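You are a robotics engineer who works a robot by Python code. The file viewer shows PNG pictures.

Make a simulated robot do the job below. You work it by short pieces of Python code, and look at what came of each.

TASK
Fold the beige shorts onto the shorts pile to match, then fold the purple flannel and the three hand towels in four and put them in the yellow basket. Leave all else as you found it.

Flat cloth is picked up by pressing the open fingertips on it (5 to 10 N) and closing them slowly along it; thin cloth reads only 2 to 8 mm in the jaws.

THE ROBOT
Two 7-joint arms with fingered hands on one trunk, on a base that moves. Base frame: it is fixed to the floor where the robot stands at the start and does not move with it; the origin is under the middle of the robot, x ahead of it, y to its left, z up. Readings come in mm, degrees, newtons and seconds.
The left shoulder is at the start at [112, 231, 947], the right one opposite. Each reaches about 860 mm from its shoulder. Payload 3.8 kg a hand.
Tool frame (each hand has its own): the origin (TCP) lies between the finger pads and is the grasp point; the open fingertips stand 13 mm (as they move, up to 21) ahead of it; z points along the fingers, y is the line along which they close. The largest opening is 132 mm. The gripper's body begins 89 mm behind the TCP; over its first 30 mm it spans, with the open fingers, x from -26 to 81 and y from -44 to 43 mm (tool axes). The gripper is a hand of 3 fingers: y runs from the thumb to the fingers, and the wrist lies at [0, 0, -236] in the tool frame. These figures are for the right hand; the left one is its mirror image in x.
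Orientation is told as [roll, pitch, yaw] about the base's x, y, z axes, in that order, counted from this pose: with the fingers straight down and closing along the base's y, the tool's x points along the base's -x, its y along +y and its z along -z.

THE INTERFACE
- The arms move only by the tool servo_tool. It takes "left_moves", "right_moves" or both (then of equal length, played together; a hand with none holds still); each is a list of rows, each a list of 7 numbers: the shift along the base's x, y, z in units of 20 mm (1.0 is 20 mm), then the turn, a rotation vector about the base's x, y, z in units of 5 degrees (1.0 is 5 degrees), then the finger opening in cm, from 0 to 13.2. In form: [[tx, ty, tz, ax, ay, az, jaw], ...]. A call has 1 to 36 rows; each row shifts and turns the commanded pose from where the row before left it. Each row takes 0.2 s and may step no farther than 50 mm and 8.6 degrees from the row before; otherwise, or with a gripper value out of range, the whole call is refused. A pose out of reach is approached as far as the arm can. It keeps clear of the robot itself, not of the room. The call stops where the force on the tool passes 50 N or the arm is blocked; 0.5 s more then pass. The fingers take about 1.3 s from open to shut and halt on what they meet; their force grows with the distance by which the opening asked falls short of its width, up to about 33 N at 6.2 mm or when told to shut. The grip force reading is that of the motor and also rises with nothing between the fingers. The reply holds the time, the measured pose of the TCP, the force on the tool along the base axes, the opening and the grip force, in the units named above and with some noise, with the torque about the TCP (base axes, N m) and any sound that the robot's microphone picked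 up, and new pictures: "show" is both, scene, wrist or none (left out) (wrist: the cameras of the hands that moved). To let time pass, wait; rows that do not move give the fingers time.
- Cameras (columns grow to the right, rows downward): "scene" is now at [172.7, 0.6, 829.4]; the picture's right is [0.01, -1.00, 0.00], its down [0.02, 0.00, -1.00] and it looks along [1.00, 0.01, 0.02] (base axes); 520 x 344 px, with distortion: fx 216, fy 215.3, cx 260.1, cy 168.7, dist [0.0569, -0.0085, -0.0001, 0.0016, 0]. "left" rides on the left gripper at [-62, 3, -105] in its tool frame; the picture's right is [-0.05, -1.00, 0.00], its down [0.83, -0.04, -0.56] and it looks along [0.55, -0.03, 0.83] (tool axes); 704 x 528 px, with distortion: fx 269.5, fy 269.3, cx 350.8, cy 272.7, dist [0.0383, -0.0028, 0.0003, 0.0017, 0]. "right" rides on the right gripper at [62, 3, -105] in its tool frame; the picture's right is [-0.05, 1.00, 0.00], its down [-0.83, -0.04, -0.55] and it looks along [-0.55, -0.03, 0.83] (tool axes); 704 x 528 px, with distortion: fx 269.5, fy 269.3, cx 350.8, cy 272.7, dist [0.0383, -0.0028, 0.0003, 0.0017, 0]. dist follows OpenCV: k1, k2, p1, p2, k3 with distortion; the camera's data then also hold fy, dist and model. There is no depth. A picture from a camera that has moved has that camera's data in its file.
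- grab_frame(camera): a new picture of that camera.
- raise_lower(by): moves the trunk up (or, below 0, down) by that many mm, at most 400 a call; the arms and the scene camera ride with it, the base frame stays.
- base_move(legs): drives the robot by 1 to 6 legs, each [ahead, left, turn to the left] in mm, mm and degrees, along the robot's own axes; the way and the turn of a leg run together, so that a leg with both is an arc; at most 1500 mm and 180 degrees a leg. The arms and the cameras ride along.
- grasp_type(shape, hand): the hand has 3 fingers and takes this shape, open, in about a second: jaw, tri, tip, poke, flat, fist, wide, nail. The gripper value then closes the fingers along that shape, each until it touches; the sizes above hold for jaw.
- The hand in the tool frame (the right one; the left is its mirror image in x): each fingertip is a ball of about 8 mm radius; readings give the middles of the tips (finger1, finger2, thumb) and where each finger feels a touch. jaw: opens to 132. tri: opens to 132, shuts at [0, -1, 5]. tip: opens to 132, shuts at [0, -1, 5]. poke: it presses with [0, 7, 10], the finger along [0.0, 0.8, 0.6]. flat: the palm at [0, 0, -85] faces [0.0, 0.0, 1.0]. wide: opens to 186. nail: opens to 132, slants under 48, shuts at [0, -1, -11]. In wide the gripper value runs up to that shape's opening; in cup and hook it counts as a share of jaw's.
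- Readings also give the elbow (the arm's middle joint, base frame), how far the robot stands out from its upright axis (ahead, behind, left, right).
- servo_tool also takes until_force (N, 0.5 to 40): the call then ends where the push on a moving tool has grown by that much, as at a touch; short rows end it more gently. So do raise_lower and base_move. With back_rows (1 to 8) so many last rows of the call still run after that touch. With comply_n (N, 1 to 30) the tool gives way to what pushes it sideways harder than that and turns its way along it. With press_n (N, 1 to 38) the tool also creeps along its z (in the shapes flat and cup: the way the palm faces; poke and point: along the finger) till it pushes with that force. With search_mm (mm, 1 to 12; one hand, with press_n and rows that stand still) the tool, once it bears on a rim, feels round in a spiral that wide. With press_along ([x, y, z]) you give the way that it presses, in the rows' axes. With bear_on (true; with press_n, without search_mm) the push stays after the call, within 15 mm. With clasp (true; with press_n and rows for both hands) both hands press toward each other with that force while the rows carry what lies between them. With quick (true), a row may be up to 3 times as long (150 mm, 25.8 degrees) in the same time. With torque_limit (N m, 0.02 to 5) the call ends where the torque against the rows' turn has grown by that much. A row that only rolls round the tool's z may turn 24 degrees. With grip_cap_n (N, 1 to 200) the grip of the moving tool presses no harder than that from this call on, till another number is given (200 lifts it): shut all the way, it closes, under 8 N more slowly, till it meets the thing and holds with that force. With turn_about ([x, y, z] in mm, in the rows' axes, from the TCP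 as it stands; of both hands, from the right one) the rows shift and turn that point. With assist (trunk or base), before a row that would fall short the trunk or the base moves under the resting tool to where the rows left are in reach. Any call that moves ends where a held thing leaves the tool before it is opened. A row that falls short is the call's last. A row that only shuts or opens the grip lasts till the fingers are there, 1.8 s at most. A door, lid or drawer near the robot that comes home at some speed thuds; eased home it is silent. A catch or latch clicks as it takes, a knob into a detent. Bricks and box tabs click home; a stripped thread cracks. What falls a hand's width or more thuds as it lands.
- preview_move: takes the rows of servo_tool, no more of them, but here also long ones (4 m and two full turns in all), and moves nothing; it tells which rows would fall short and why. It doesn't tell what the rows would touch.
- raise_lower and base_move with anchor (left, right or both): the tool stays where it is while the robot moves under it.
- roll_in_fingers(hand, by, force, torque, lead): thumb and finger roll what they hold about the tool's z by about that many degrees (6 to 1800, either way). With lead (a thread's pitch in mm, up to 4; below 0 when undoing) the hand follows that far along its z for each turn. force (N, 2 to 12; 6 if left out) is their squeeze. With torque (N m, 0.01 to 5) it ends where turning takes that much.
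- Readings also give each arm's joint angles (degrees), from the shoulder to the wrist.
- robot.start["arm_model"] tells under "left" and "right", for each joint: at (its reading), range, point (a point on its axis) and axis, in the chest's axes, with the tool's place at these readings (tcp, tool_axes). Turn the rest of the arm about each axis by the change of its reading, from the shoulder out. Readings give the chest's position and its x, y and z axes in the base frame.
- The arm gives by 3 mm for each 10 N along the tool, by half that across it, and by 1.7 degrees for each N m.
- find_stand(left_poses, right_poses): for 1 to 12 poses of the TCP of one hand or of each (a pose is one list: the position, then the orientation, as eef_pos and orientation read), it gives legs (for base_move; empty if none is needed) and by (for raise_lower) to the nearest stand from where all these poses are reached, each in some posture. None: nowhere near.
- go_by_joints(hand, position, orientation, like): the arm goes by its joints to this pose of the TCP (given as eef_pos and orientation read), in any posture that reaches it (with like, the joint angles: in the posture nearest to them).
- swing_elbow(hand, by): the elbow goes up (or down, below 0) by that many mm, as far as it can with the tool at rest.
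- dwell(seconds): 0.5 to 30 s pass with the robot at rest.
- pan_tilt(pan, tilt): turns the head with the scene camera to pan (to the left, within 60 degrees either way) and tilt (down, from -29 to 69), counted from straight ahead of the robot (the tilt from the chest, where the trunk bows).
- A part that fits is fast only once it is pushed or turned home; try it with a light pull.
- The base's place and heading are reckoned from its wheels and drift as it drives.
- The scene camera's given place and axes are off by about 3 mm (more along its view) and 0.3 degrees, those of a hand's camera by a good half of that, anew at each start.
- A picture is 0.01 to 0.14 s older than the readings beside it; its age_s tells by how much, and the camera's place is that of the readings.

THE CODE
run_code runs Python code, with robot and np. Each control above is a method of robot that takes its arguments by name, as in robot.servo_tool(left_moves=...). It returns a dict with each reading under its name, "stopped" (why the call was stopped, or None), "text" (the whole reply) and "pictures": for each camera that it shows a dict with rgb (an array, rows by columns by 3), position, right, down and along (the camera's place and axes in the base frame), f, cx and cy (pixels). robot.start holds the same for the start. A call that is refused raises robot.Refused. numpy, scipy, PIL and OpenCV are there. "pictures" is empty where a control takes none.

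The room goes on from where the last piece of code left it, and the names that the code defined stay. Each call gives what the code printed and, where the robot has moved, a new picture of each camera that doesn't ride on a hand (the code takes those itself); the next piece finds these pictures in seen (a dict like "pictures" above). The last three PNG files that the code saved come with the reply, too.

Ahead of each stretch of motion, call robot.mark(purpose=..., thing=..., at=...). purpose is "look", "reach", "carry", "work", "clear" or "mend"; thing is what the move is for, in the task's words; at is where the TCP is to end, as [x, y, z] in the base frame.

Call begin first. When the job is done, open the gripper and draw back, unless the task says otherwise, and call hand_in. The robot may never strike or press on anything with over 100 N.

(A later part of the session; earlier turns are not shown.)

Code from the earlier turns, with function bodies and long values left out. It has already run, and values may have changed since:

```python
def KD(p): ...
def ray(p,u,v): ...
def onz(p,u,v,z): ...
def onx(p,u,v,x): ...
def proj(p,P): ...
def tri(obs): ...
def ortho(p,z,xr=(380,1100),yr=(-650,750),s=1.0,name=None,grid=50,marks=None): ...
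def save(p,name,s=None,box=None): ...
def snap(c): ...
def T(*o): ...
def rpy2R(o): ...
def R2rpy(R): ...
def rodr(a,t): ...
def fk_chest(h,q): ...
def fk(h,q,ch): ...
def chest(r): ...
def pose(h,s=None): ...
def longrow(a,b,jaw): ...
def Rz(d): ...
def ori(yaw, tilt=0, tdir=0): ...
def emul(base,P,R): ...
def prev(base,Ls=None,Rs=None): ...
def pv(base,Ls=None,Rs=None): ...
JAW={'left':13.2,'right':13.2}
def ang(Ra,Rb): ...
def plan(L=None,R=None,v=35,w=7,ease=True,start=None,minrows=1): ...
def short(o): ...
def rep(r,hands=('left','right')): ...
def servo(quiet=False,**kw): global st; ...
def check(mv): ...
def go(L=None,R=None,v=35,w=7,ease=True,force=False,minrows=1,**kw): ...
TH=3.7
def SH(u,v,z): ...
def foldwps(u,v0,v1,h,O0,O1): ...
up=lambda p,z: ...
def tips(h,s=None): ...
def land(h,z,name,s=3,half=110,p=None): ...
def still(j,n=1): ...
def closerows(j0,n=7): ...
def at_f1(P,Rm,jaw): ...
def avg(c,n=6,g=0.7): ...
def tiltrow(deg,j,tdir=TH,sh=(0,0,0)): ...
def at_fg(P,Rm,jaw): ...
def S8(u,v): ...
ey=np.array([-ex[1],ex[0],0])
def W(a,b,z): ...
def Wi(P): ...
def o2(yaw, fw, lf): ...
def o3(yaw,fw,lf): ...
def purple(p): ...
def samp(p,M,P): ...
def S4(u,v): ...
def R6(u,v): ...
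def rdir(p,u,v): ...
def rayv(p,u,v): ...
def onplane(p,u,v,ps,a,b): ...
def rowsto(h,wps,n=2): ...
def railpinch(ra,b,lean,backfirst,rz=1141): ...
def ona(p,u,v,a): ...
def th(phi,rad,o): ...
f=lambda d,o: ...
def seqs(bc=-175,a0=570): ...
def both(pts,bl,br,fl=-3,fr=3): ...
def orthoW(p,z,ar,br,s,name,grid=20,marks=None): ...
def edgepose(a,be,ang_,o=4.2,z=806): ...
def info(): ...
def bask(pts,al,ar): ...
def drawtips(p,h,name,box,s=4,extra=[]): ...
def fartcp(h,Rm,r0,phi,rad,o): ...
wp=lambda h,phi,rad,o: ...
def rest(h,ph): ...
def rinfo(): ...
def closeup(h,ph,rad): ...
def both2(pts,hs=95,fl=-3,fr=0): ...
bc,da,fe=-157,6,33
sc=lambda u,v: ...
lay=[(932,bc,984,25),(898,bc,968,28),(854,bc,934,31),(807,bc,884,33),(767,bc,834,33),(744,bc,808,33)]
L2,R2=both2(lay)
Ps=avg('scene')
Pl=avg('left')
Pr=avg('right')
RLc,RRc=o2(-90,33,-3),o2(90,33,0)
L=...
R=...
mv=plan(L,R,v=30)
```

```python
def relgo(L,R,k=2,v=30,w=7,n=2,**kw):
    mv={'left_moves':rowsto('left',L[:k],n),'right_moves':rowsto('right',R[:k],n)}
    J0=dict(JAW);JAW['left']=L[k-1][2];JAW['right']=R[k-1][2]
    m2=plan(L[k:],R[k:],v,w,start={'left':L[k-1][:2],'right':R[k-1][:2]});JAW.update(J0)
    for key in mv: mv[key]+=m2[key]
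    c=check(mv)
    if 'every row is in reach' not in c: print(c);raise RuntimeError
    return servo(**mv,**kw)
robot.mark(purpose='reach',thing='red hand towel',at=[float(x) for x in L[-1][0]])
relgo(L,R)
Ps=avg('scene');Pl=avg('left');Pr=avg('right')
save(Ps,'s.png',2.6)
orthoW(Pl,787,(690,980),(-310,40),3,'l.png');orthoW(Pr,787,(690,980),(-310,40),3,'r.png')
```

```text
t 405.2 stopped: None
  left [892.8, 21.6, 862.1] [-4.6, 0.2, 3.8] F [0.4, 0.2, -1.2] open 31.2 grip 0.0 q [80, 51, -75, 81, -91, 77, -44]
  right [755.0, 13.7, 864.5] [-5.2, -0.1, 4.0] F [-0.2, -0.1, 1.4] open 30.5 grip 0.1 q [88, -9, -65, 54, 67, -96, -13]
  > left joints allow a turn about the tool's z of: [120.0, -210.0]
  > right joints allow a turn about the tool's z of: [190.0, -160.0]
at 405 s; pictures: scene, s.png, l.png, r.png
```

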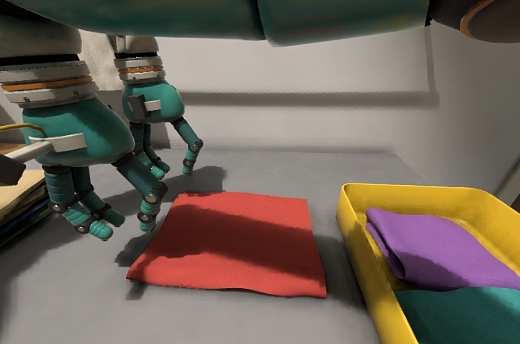

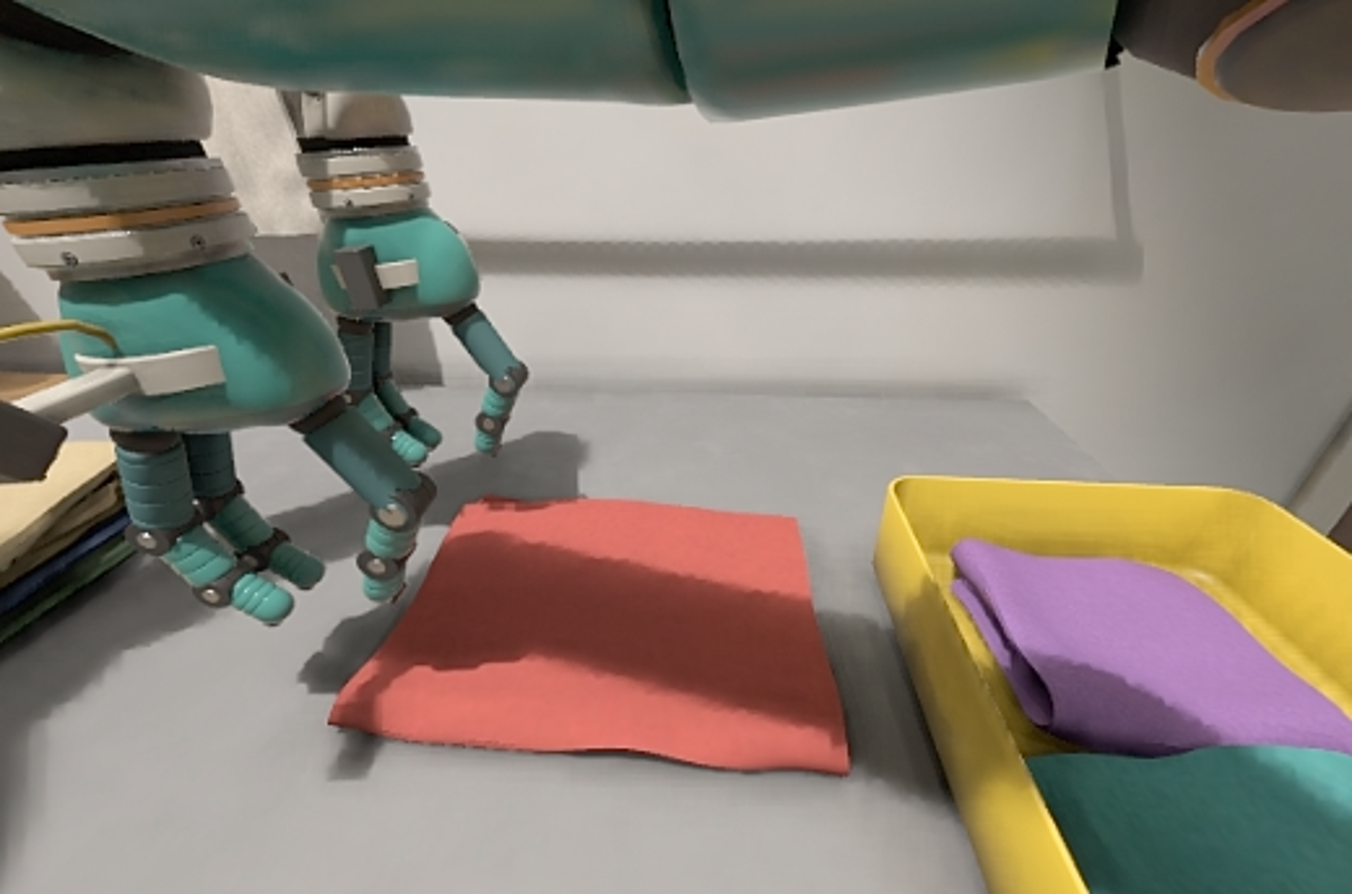

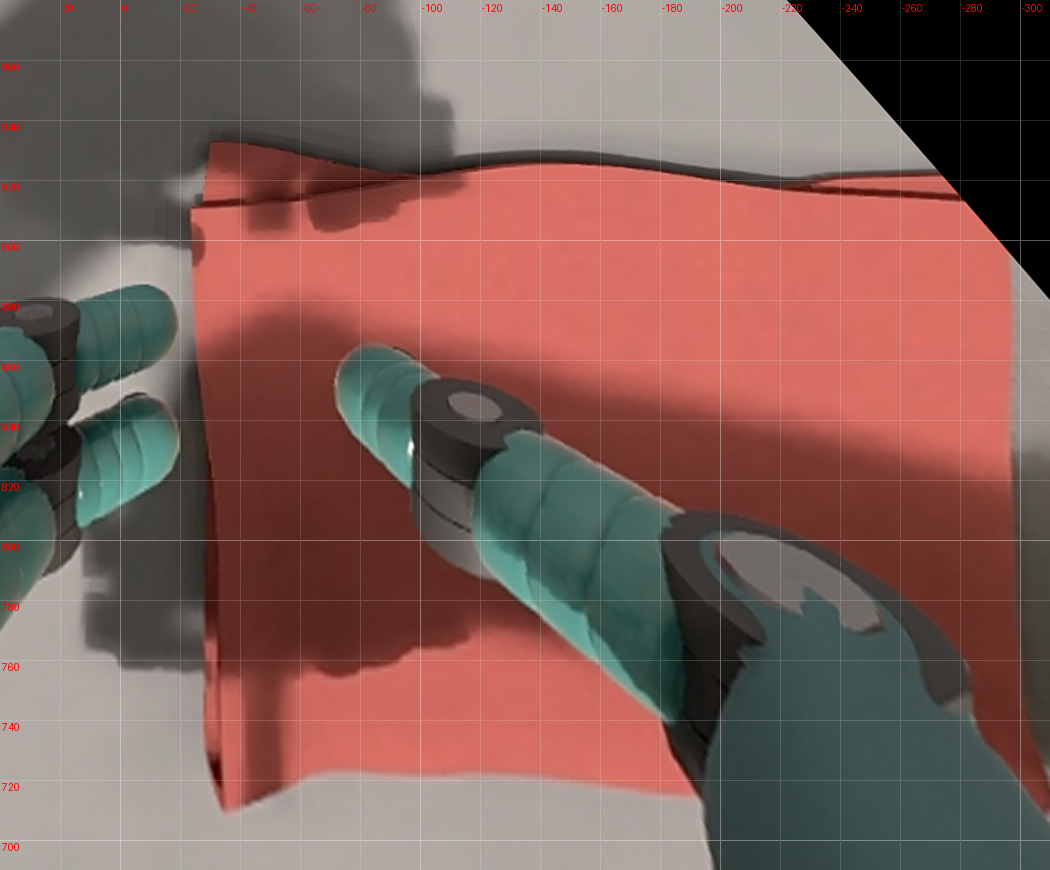

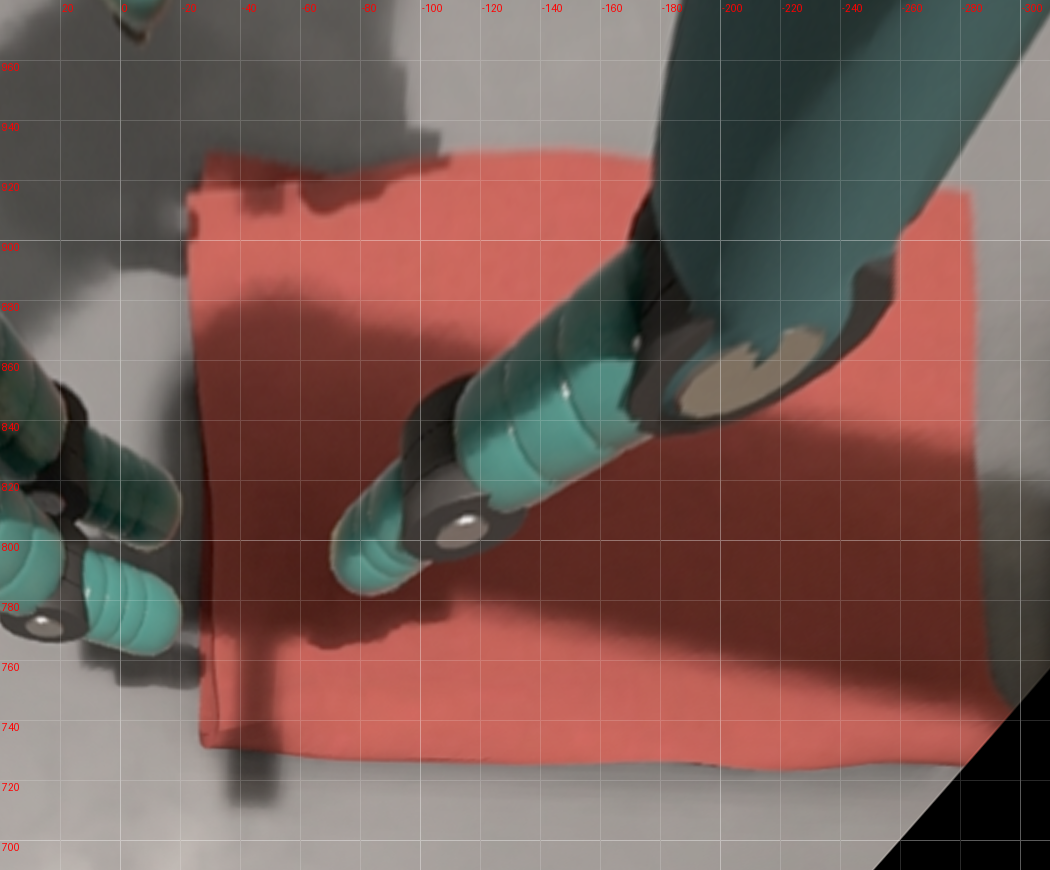

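```python
L=[edgepose(889,-24,1,3.6,z=803)];R=[edgepose(755,-28.5,0,3.6,z=803)]
robot.mark(purpose='reach',thing='red hand towel',at=[float(x) for x in L[-1][0]-[0,0,8]])
go(L,R,v=20)
servo(left_moves=still(3.6,6),right_moves=still(3.6,6),press_n=9,press_along=[0,0,-1],bear_on=True)
info()
Pl=avg('left');Pr=avg('right');save(Pl,'l.png',3,(150,100,550,430));save(Pr,'r.png',3,(150,100,550,430))
```

```text
t 406.9 stopped: None
  left [888.7, 18.3, 803.7] [-5.1, 0.2, 4.6] F [0.3, -1.0, -0.1] open 35.3 grip 0.0 q [75, 48, -76, 78, -94, 71, -44]
  right [755.2, 3.5, 800.4] [-4.9, 0.1, 3.8] F [0.0, -0.3, -0.3] open 34.9 grip 0.1 q [82, -10, -68, 50, 63, -90, -15]
  > left joints allow a turn about the tool's z of: [120.0, -220.0]
  > right joints allow a turn about the tool's z of: [200.0, -160.0]
t 408.5 stopped: None
  left [890.6, 19.5, 796.2] [-4.9, 0.1, 4.7] F [0.0, 1.7, 10.2] open 36.3 grip 0.0 q [75, 47, -77, 77, -94, 71, -45]
  right [755.5, 4.8, 796.8] [-4.9, -0.1, 3.7] F [0.9, -0.2, 9.9] open 36.4 grip 0.0 q [82, -11, -69, 49, 63, -90, -16]
  > left_touch: [[-11.8, 23.4, 14.2], [11.3, 25.3, 13.9], -]
  > right_touch: [[11.7, 25.5, 14.1], [-11.0, 24.0, 13.1], -]
  > left joints allow a turn about the tool's z of: [120.0, -220.0]
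  > right joints allow a turn about the tool's z of: [200.0, -160.0]
left F [ 0.   1.7 10.2] M [ 0.1  0.  -0. ] cop b 14.8 cop a -1.0 [[901.7, -13.4, 789.8], [877.8, -14.2, 789.2], [890.3, -66.0, 794.2]]
right F [ 0.9 -0.2  9.9] M [ 0.   0.  -0.1] cop b 2.0 cop a 0.1 [[742.3, -20.1, 789.7], [766.3, -19.9, 790.1], [752.9, -71.4, 794.8]]
['left_still pressing with: 9', 'left_touch: [[-11.8, 23.4, 14.2], [11.3, 25.3, 13.9], -]', 'right_still pressing with: 9', 'right_touch: [[11.7, 25.5, 14.1], [-11.0, 24.0, 13.1], -]']
at 409 s; pictures: scene, l.png, r.png
```

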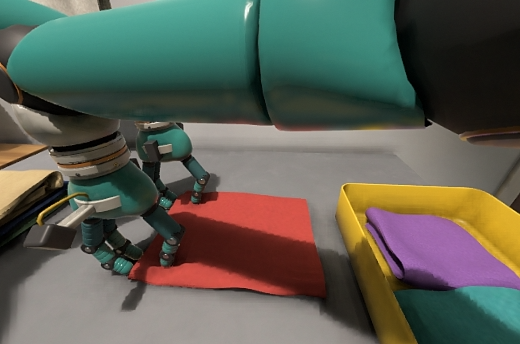

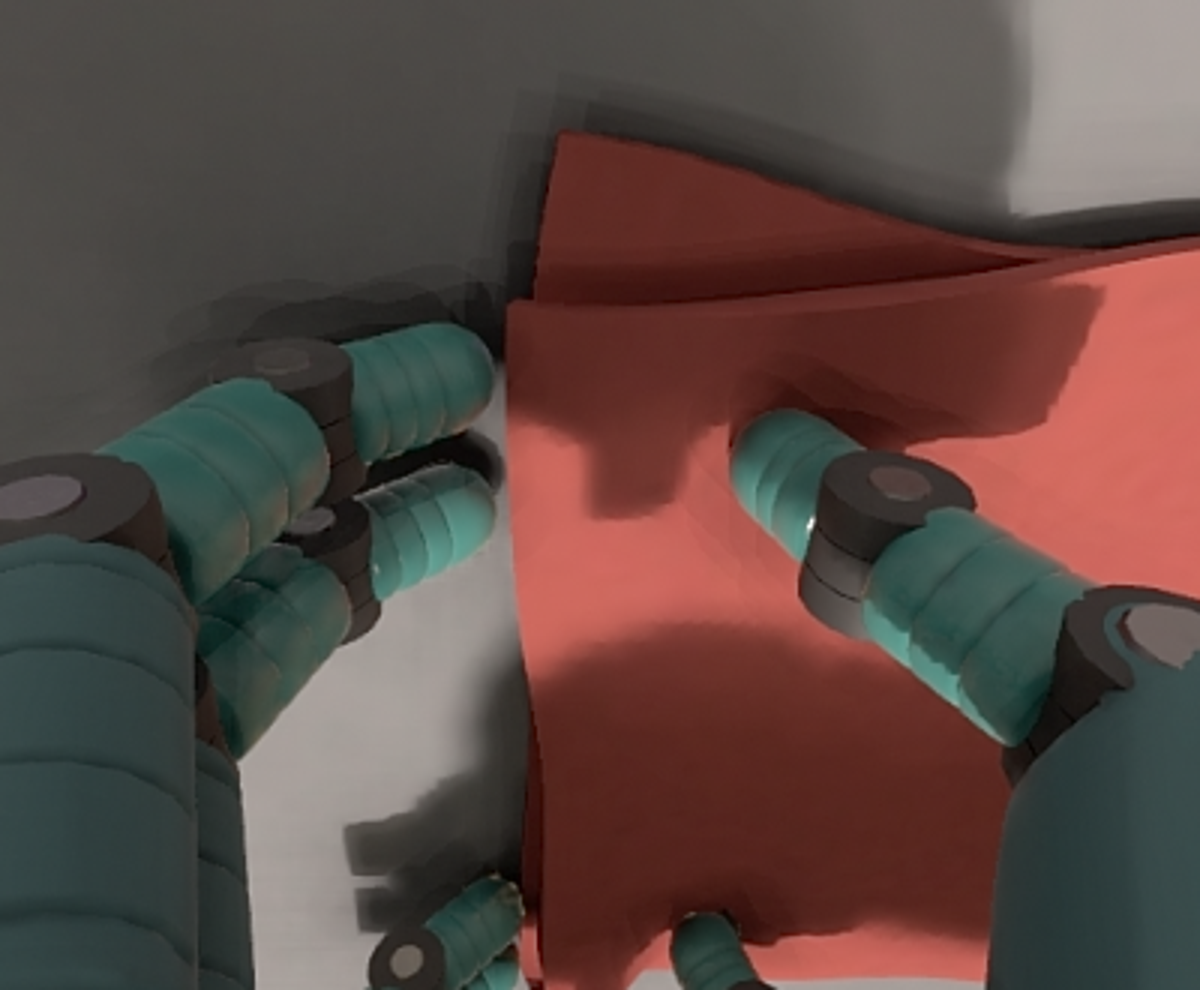

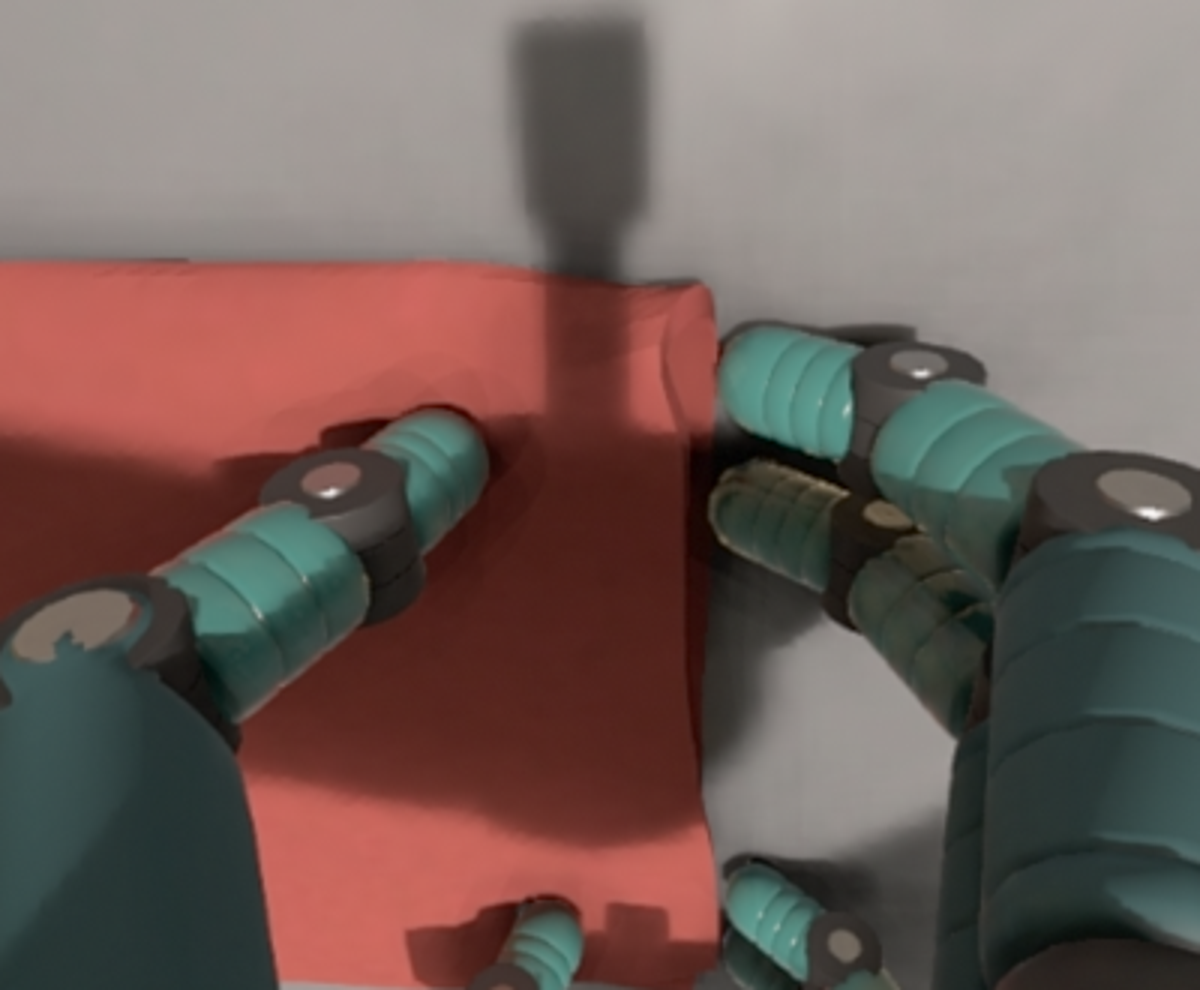

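```python
def edgeclose(o,deg,oe=1.15,n=7):
    rows=[];j0=o
    for j in np.linspace(o,0,n+1)[1:]:
        s=(j0-max(j,oe))*5 if j0>oe else 0
        rows.append(tiltrow(deg,j,TH+94,sh=-ey*s));j0=j
    return rows+still(0,2)
robot.mark(purpose='work',thing='red hand towel',at=[float(x) for x in pose('left')[0]-12*ey])
servo(left_moves=edgeclose(3.6,-0.2),right_moves=edgeclose(3.6,-0.35),press_n=9,press_along=[0,0,-1],grip_cap_n=13)
info()
Pl=avg('left');Pr=avg('right');save(Pl,'l.png',3,(150,100,550,430));save(Pr,'r.png',3,(150,100,550,430))
```

```text
t 410.8 stopped: None
  left [891.0, 6.2, 794.1] [-6.7, 0.0, 4.6] F [-1.8, 2.3, 8.7] open 17.6 grip 13.4 q [74, 46, -76, 76, -94, 70, -45]
  right [756.2, -6.6, 793.7] [-6.9, -0.4, 4.0] F [2.7, 2.3, 10.7] open 15.6 grip 12.9 q [82, -10, -70, 50, 62, -91, -15]
  > right_touch: [-, [-8.4, 11.2, 13.3], -]
  > left joints allow a turn about the tool's z of: [120.0, -220.0]
  > right joints allow a turn about the tool's z of: [200.0, -160.0]
left F [-1.8  2.3  8.7] M [0. 0. 0.] cop b 0.0 cop a -0.0 [[901.6, -39.3, 790.1], [877.5, -38.9, 790.4], [888.9, -61.2, 794.3]]
right F [ 2.7  2.3 10.7] M [-0. -0.  0.] cop b -3.0 cop a 3.5 [[742.2, -44.3, 787.9], [766.7, -42.4, 788.2], [754.4, -64.9, 794.1]]
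['right_touch: [-, [-8.4, 11.2, 13.3], -]']
at 411 s; pictures: scene, l.png, r.png
```

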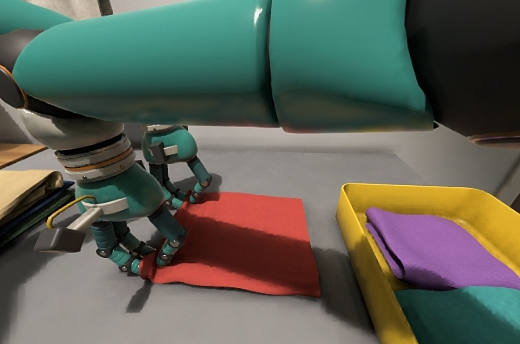

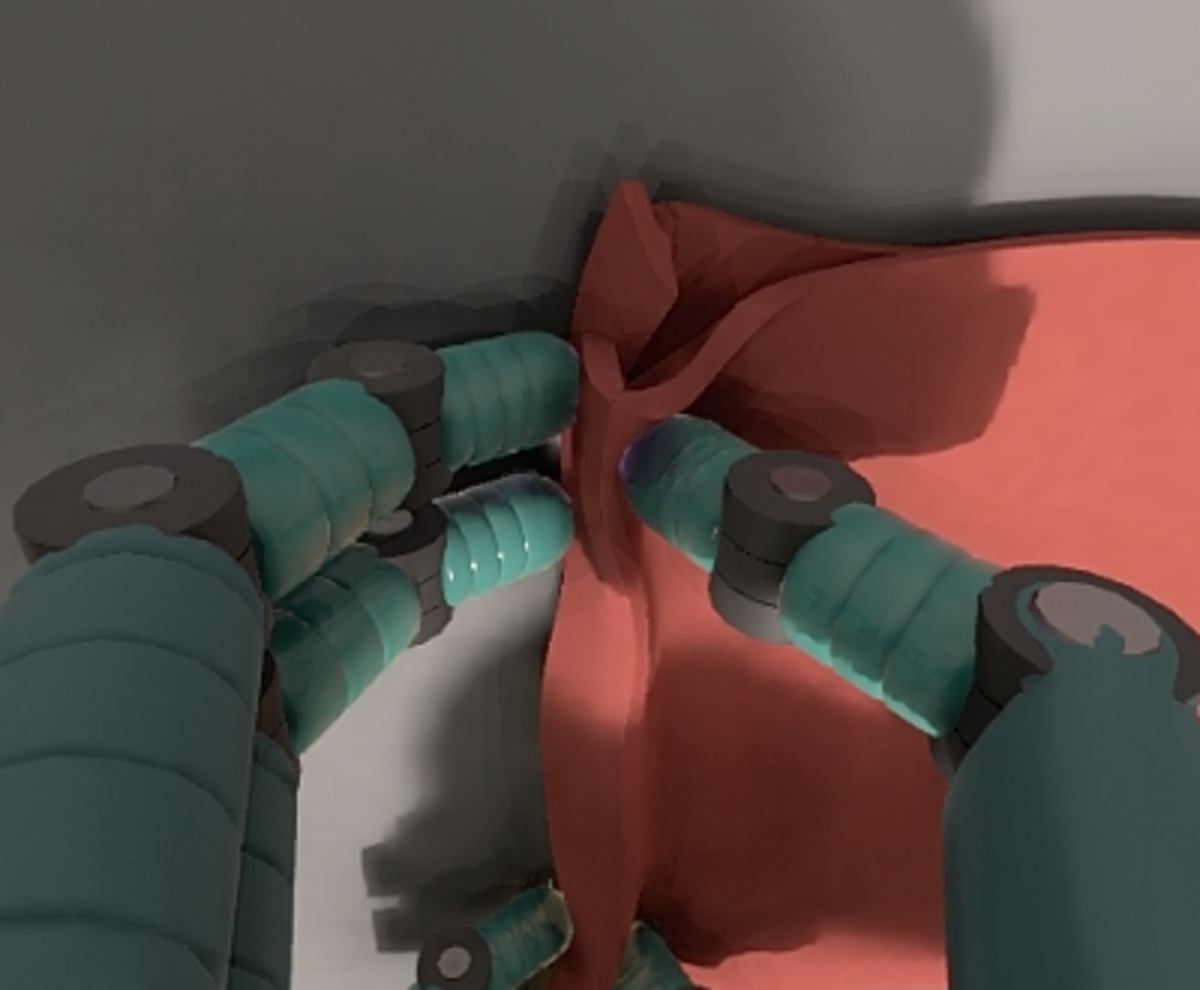

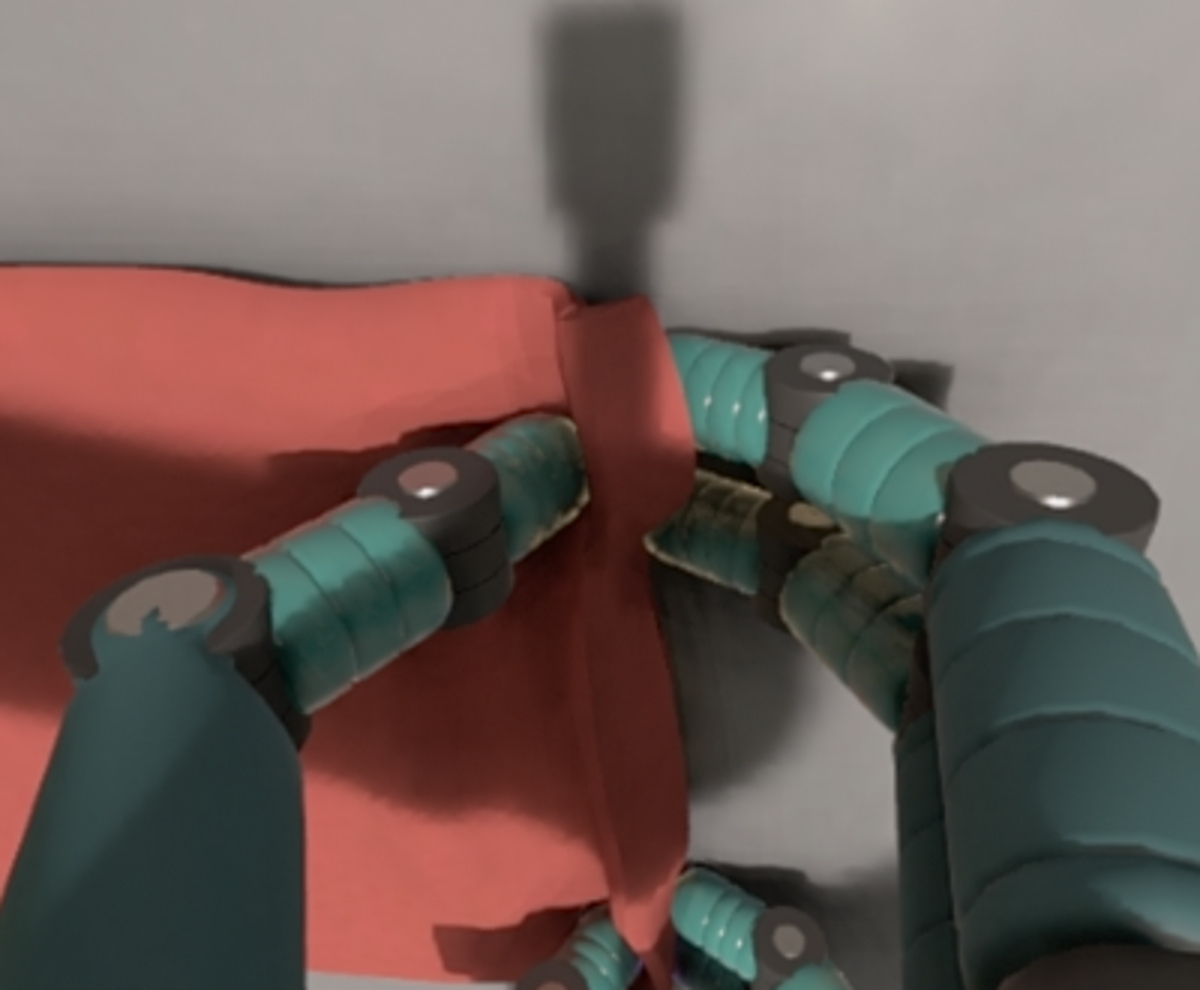

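```python
pl,pr=Wi(pose('left')[0]),Wi(pose('right')[0]);print(pl,pr)
L=[(W(889.5,-54,822),o2(1,0,-7),0),(W(886,-88,900),o2(0,5,-10),0),(W(876,-140,995),o2(0,11,-15),0),(W(868,-159,1088),o2(0,16,-18),0)]
R=[(W(754.3,-57,822),o2(0,0,-7),0),(W(750,-90,900),o2(0,10,-5),0),(W(740,-141,995),o2(0,21,-2),0),(W(732,-159,1088),o2(0,32,0),0)]
mv=plan(L,R,v=26);print(len(mv['left_moves']),check(mv))
```

```text
[889.5 -51.3 794.1] [754.2 -55.4 793.7]
15 every row is in reach
at 411 s; pictures: scene
```

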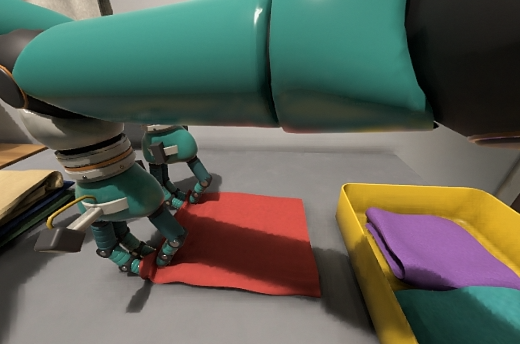

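```python
robot.mark(purpose='carry',thing='red hand towel',at=[float(x) for x in L[-1][0]])
go(L,R,v=24)
Ps=avg('scene');Pl=avg('left');Pr=avg('right')
save(Ps,'s.png',2.6);save(Pl,'l.png',2);save(Pr,'r.png',2)
```

```text
t 415.3 stopped: None
  left [875.9, -103.7, 1080.8] [-18.2, -15.5, 6.2] F [-1.6, -0.2, 0.0] open 9.3 grip 13.1 q [95, 55, -62, 102, -88, 78, -22]
  right [741.2, -112.8, 1084.5] [-0.4, -31.5, 3.3] F [2.0, -0.5, -1.0] open 12.9 grip 12.8 q [114, 27, -71, 116, 79, -99, 23]
  > left joints allow a turn about the tool's z of: [150.0, -190.0]
  > right joints allow a turn about the tool's z of: [150.0, -190.0]
at 416 s; pictures: scene, s.png, l.png, r.png
```

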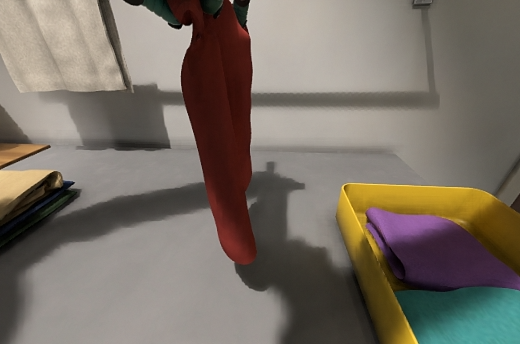

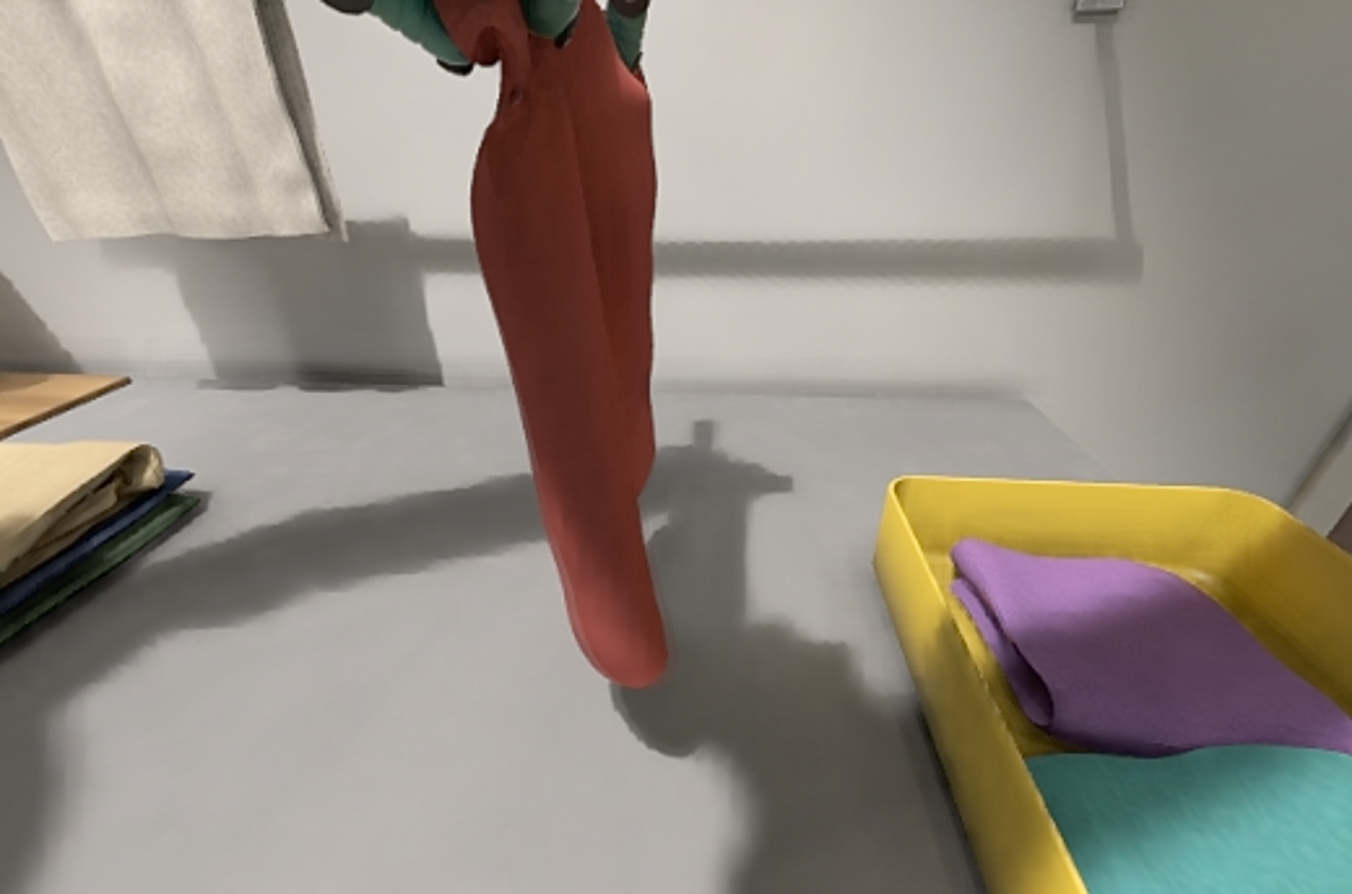

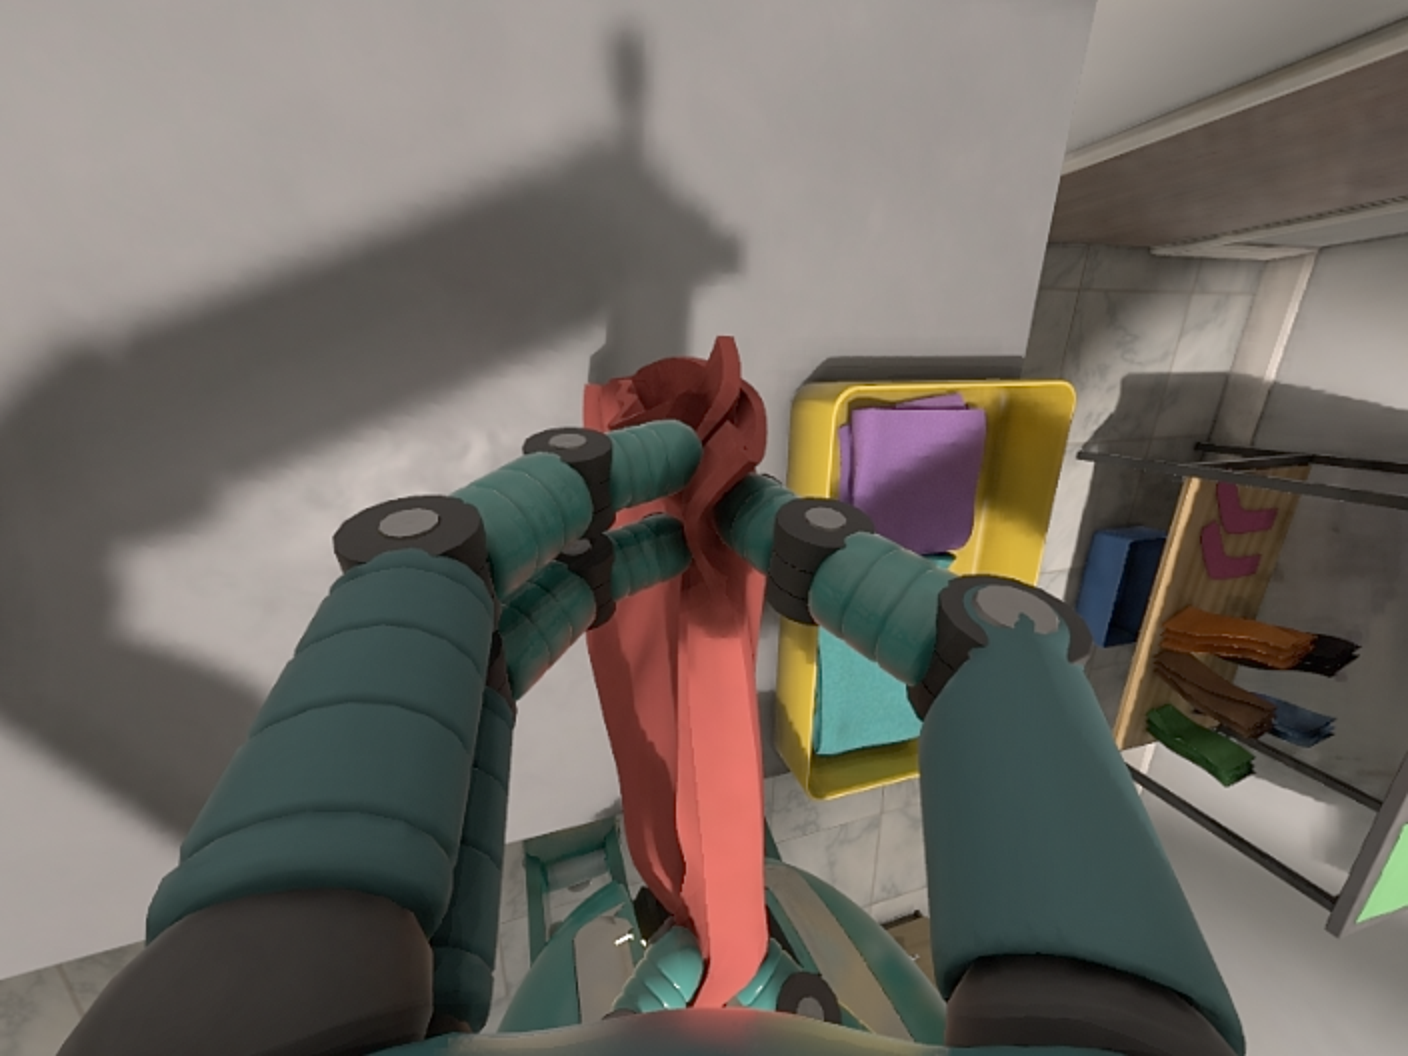

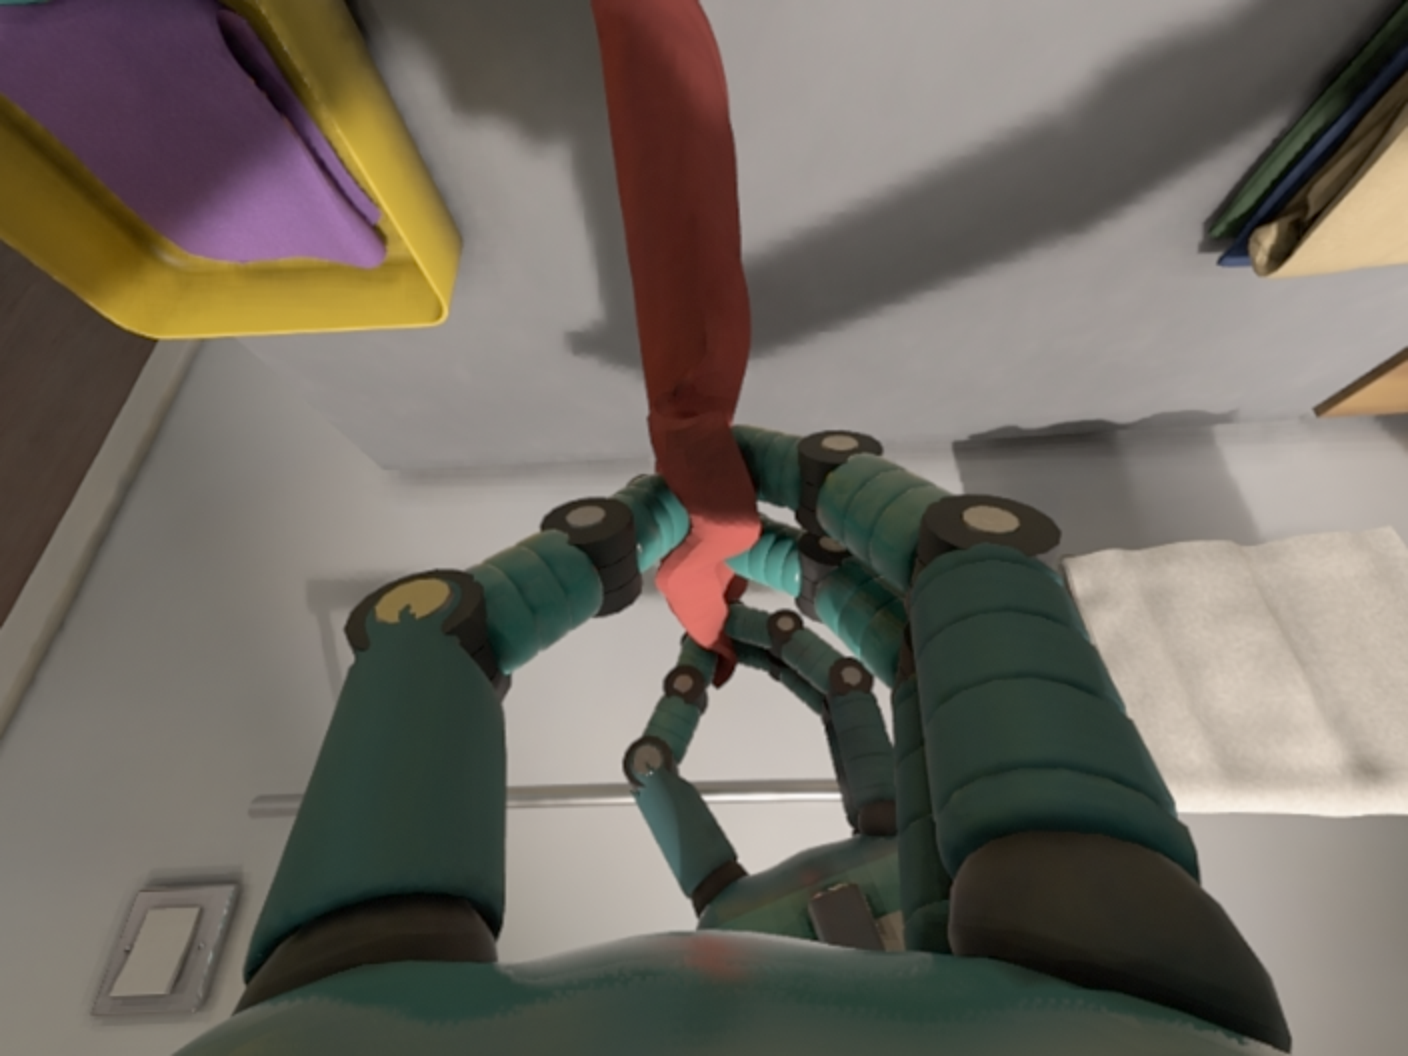

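```python
Pl=avg('left',10,0.55);Pr=avg('right',10,0.55);Ps=avg('scene',10,0.55)
save(Pl,'l.png',7,(260,150,430,320));save(Pr,'r.png',7,(280,200,450,370));save(Ps,'s.png',6,(130,0,310,180))
for h in ('left','right'): print(Wi(pose(h)[0]),[Wi(t).tolist() for t in tips(h)])
```

```text
[ 867.4 -160.  1080.8] [[880.7, -152.9, 1077.0], [858.5, -152.4, 1070.8], [868.1, -169.4, 1082.6]]
[ 732.4 -160.4 1084.5] [[723.7, -150.9, 1075.6], [744.4, -149.1, 1087.2], [733.5, -170.8, 1083.2]]
at 416 s; pictures: l.png, r.png, s.png
```

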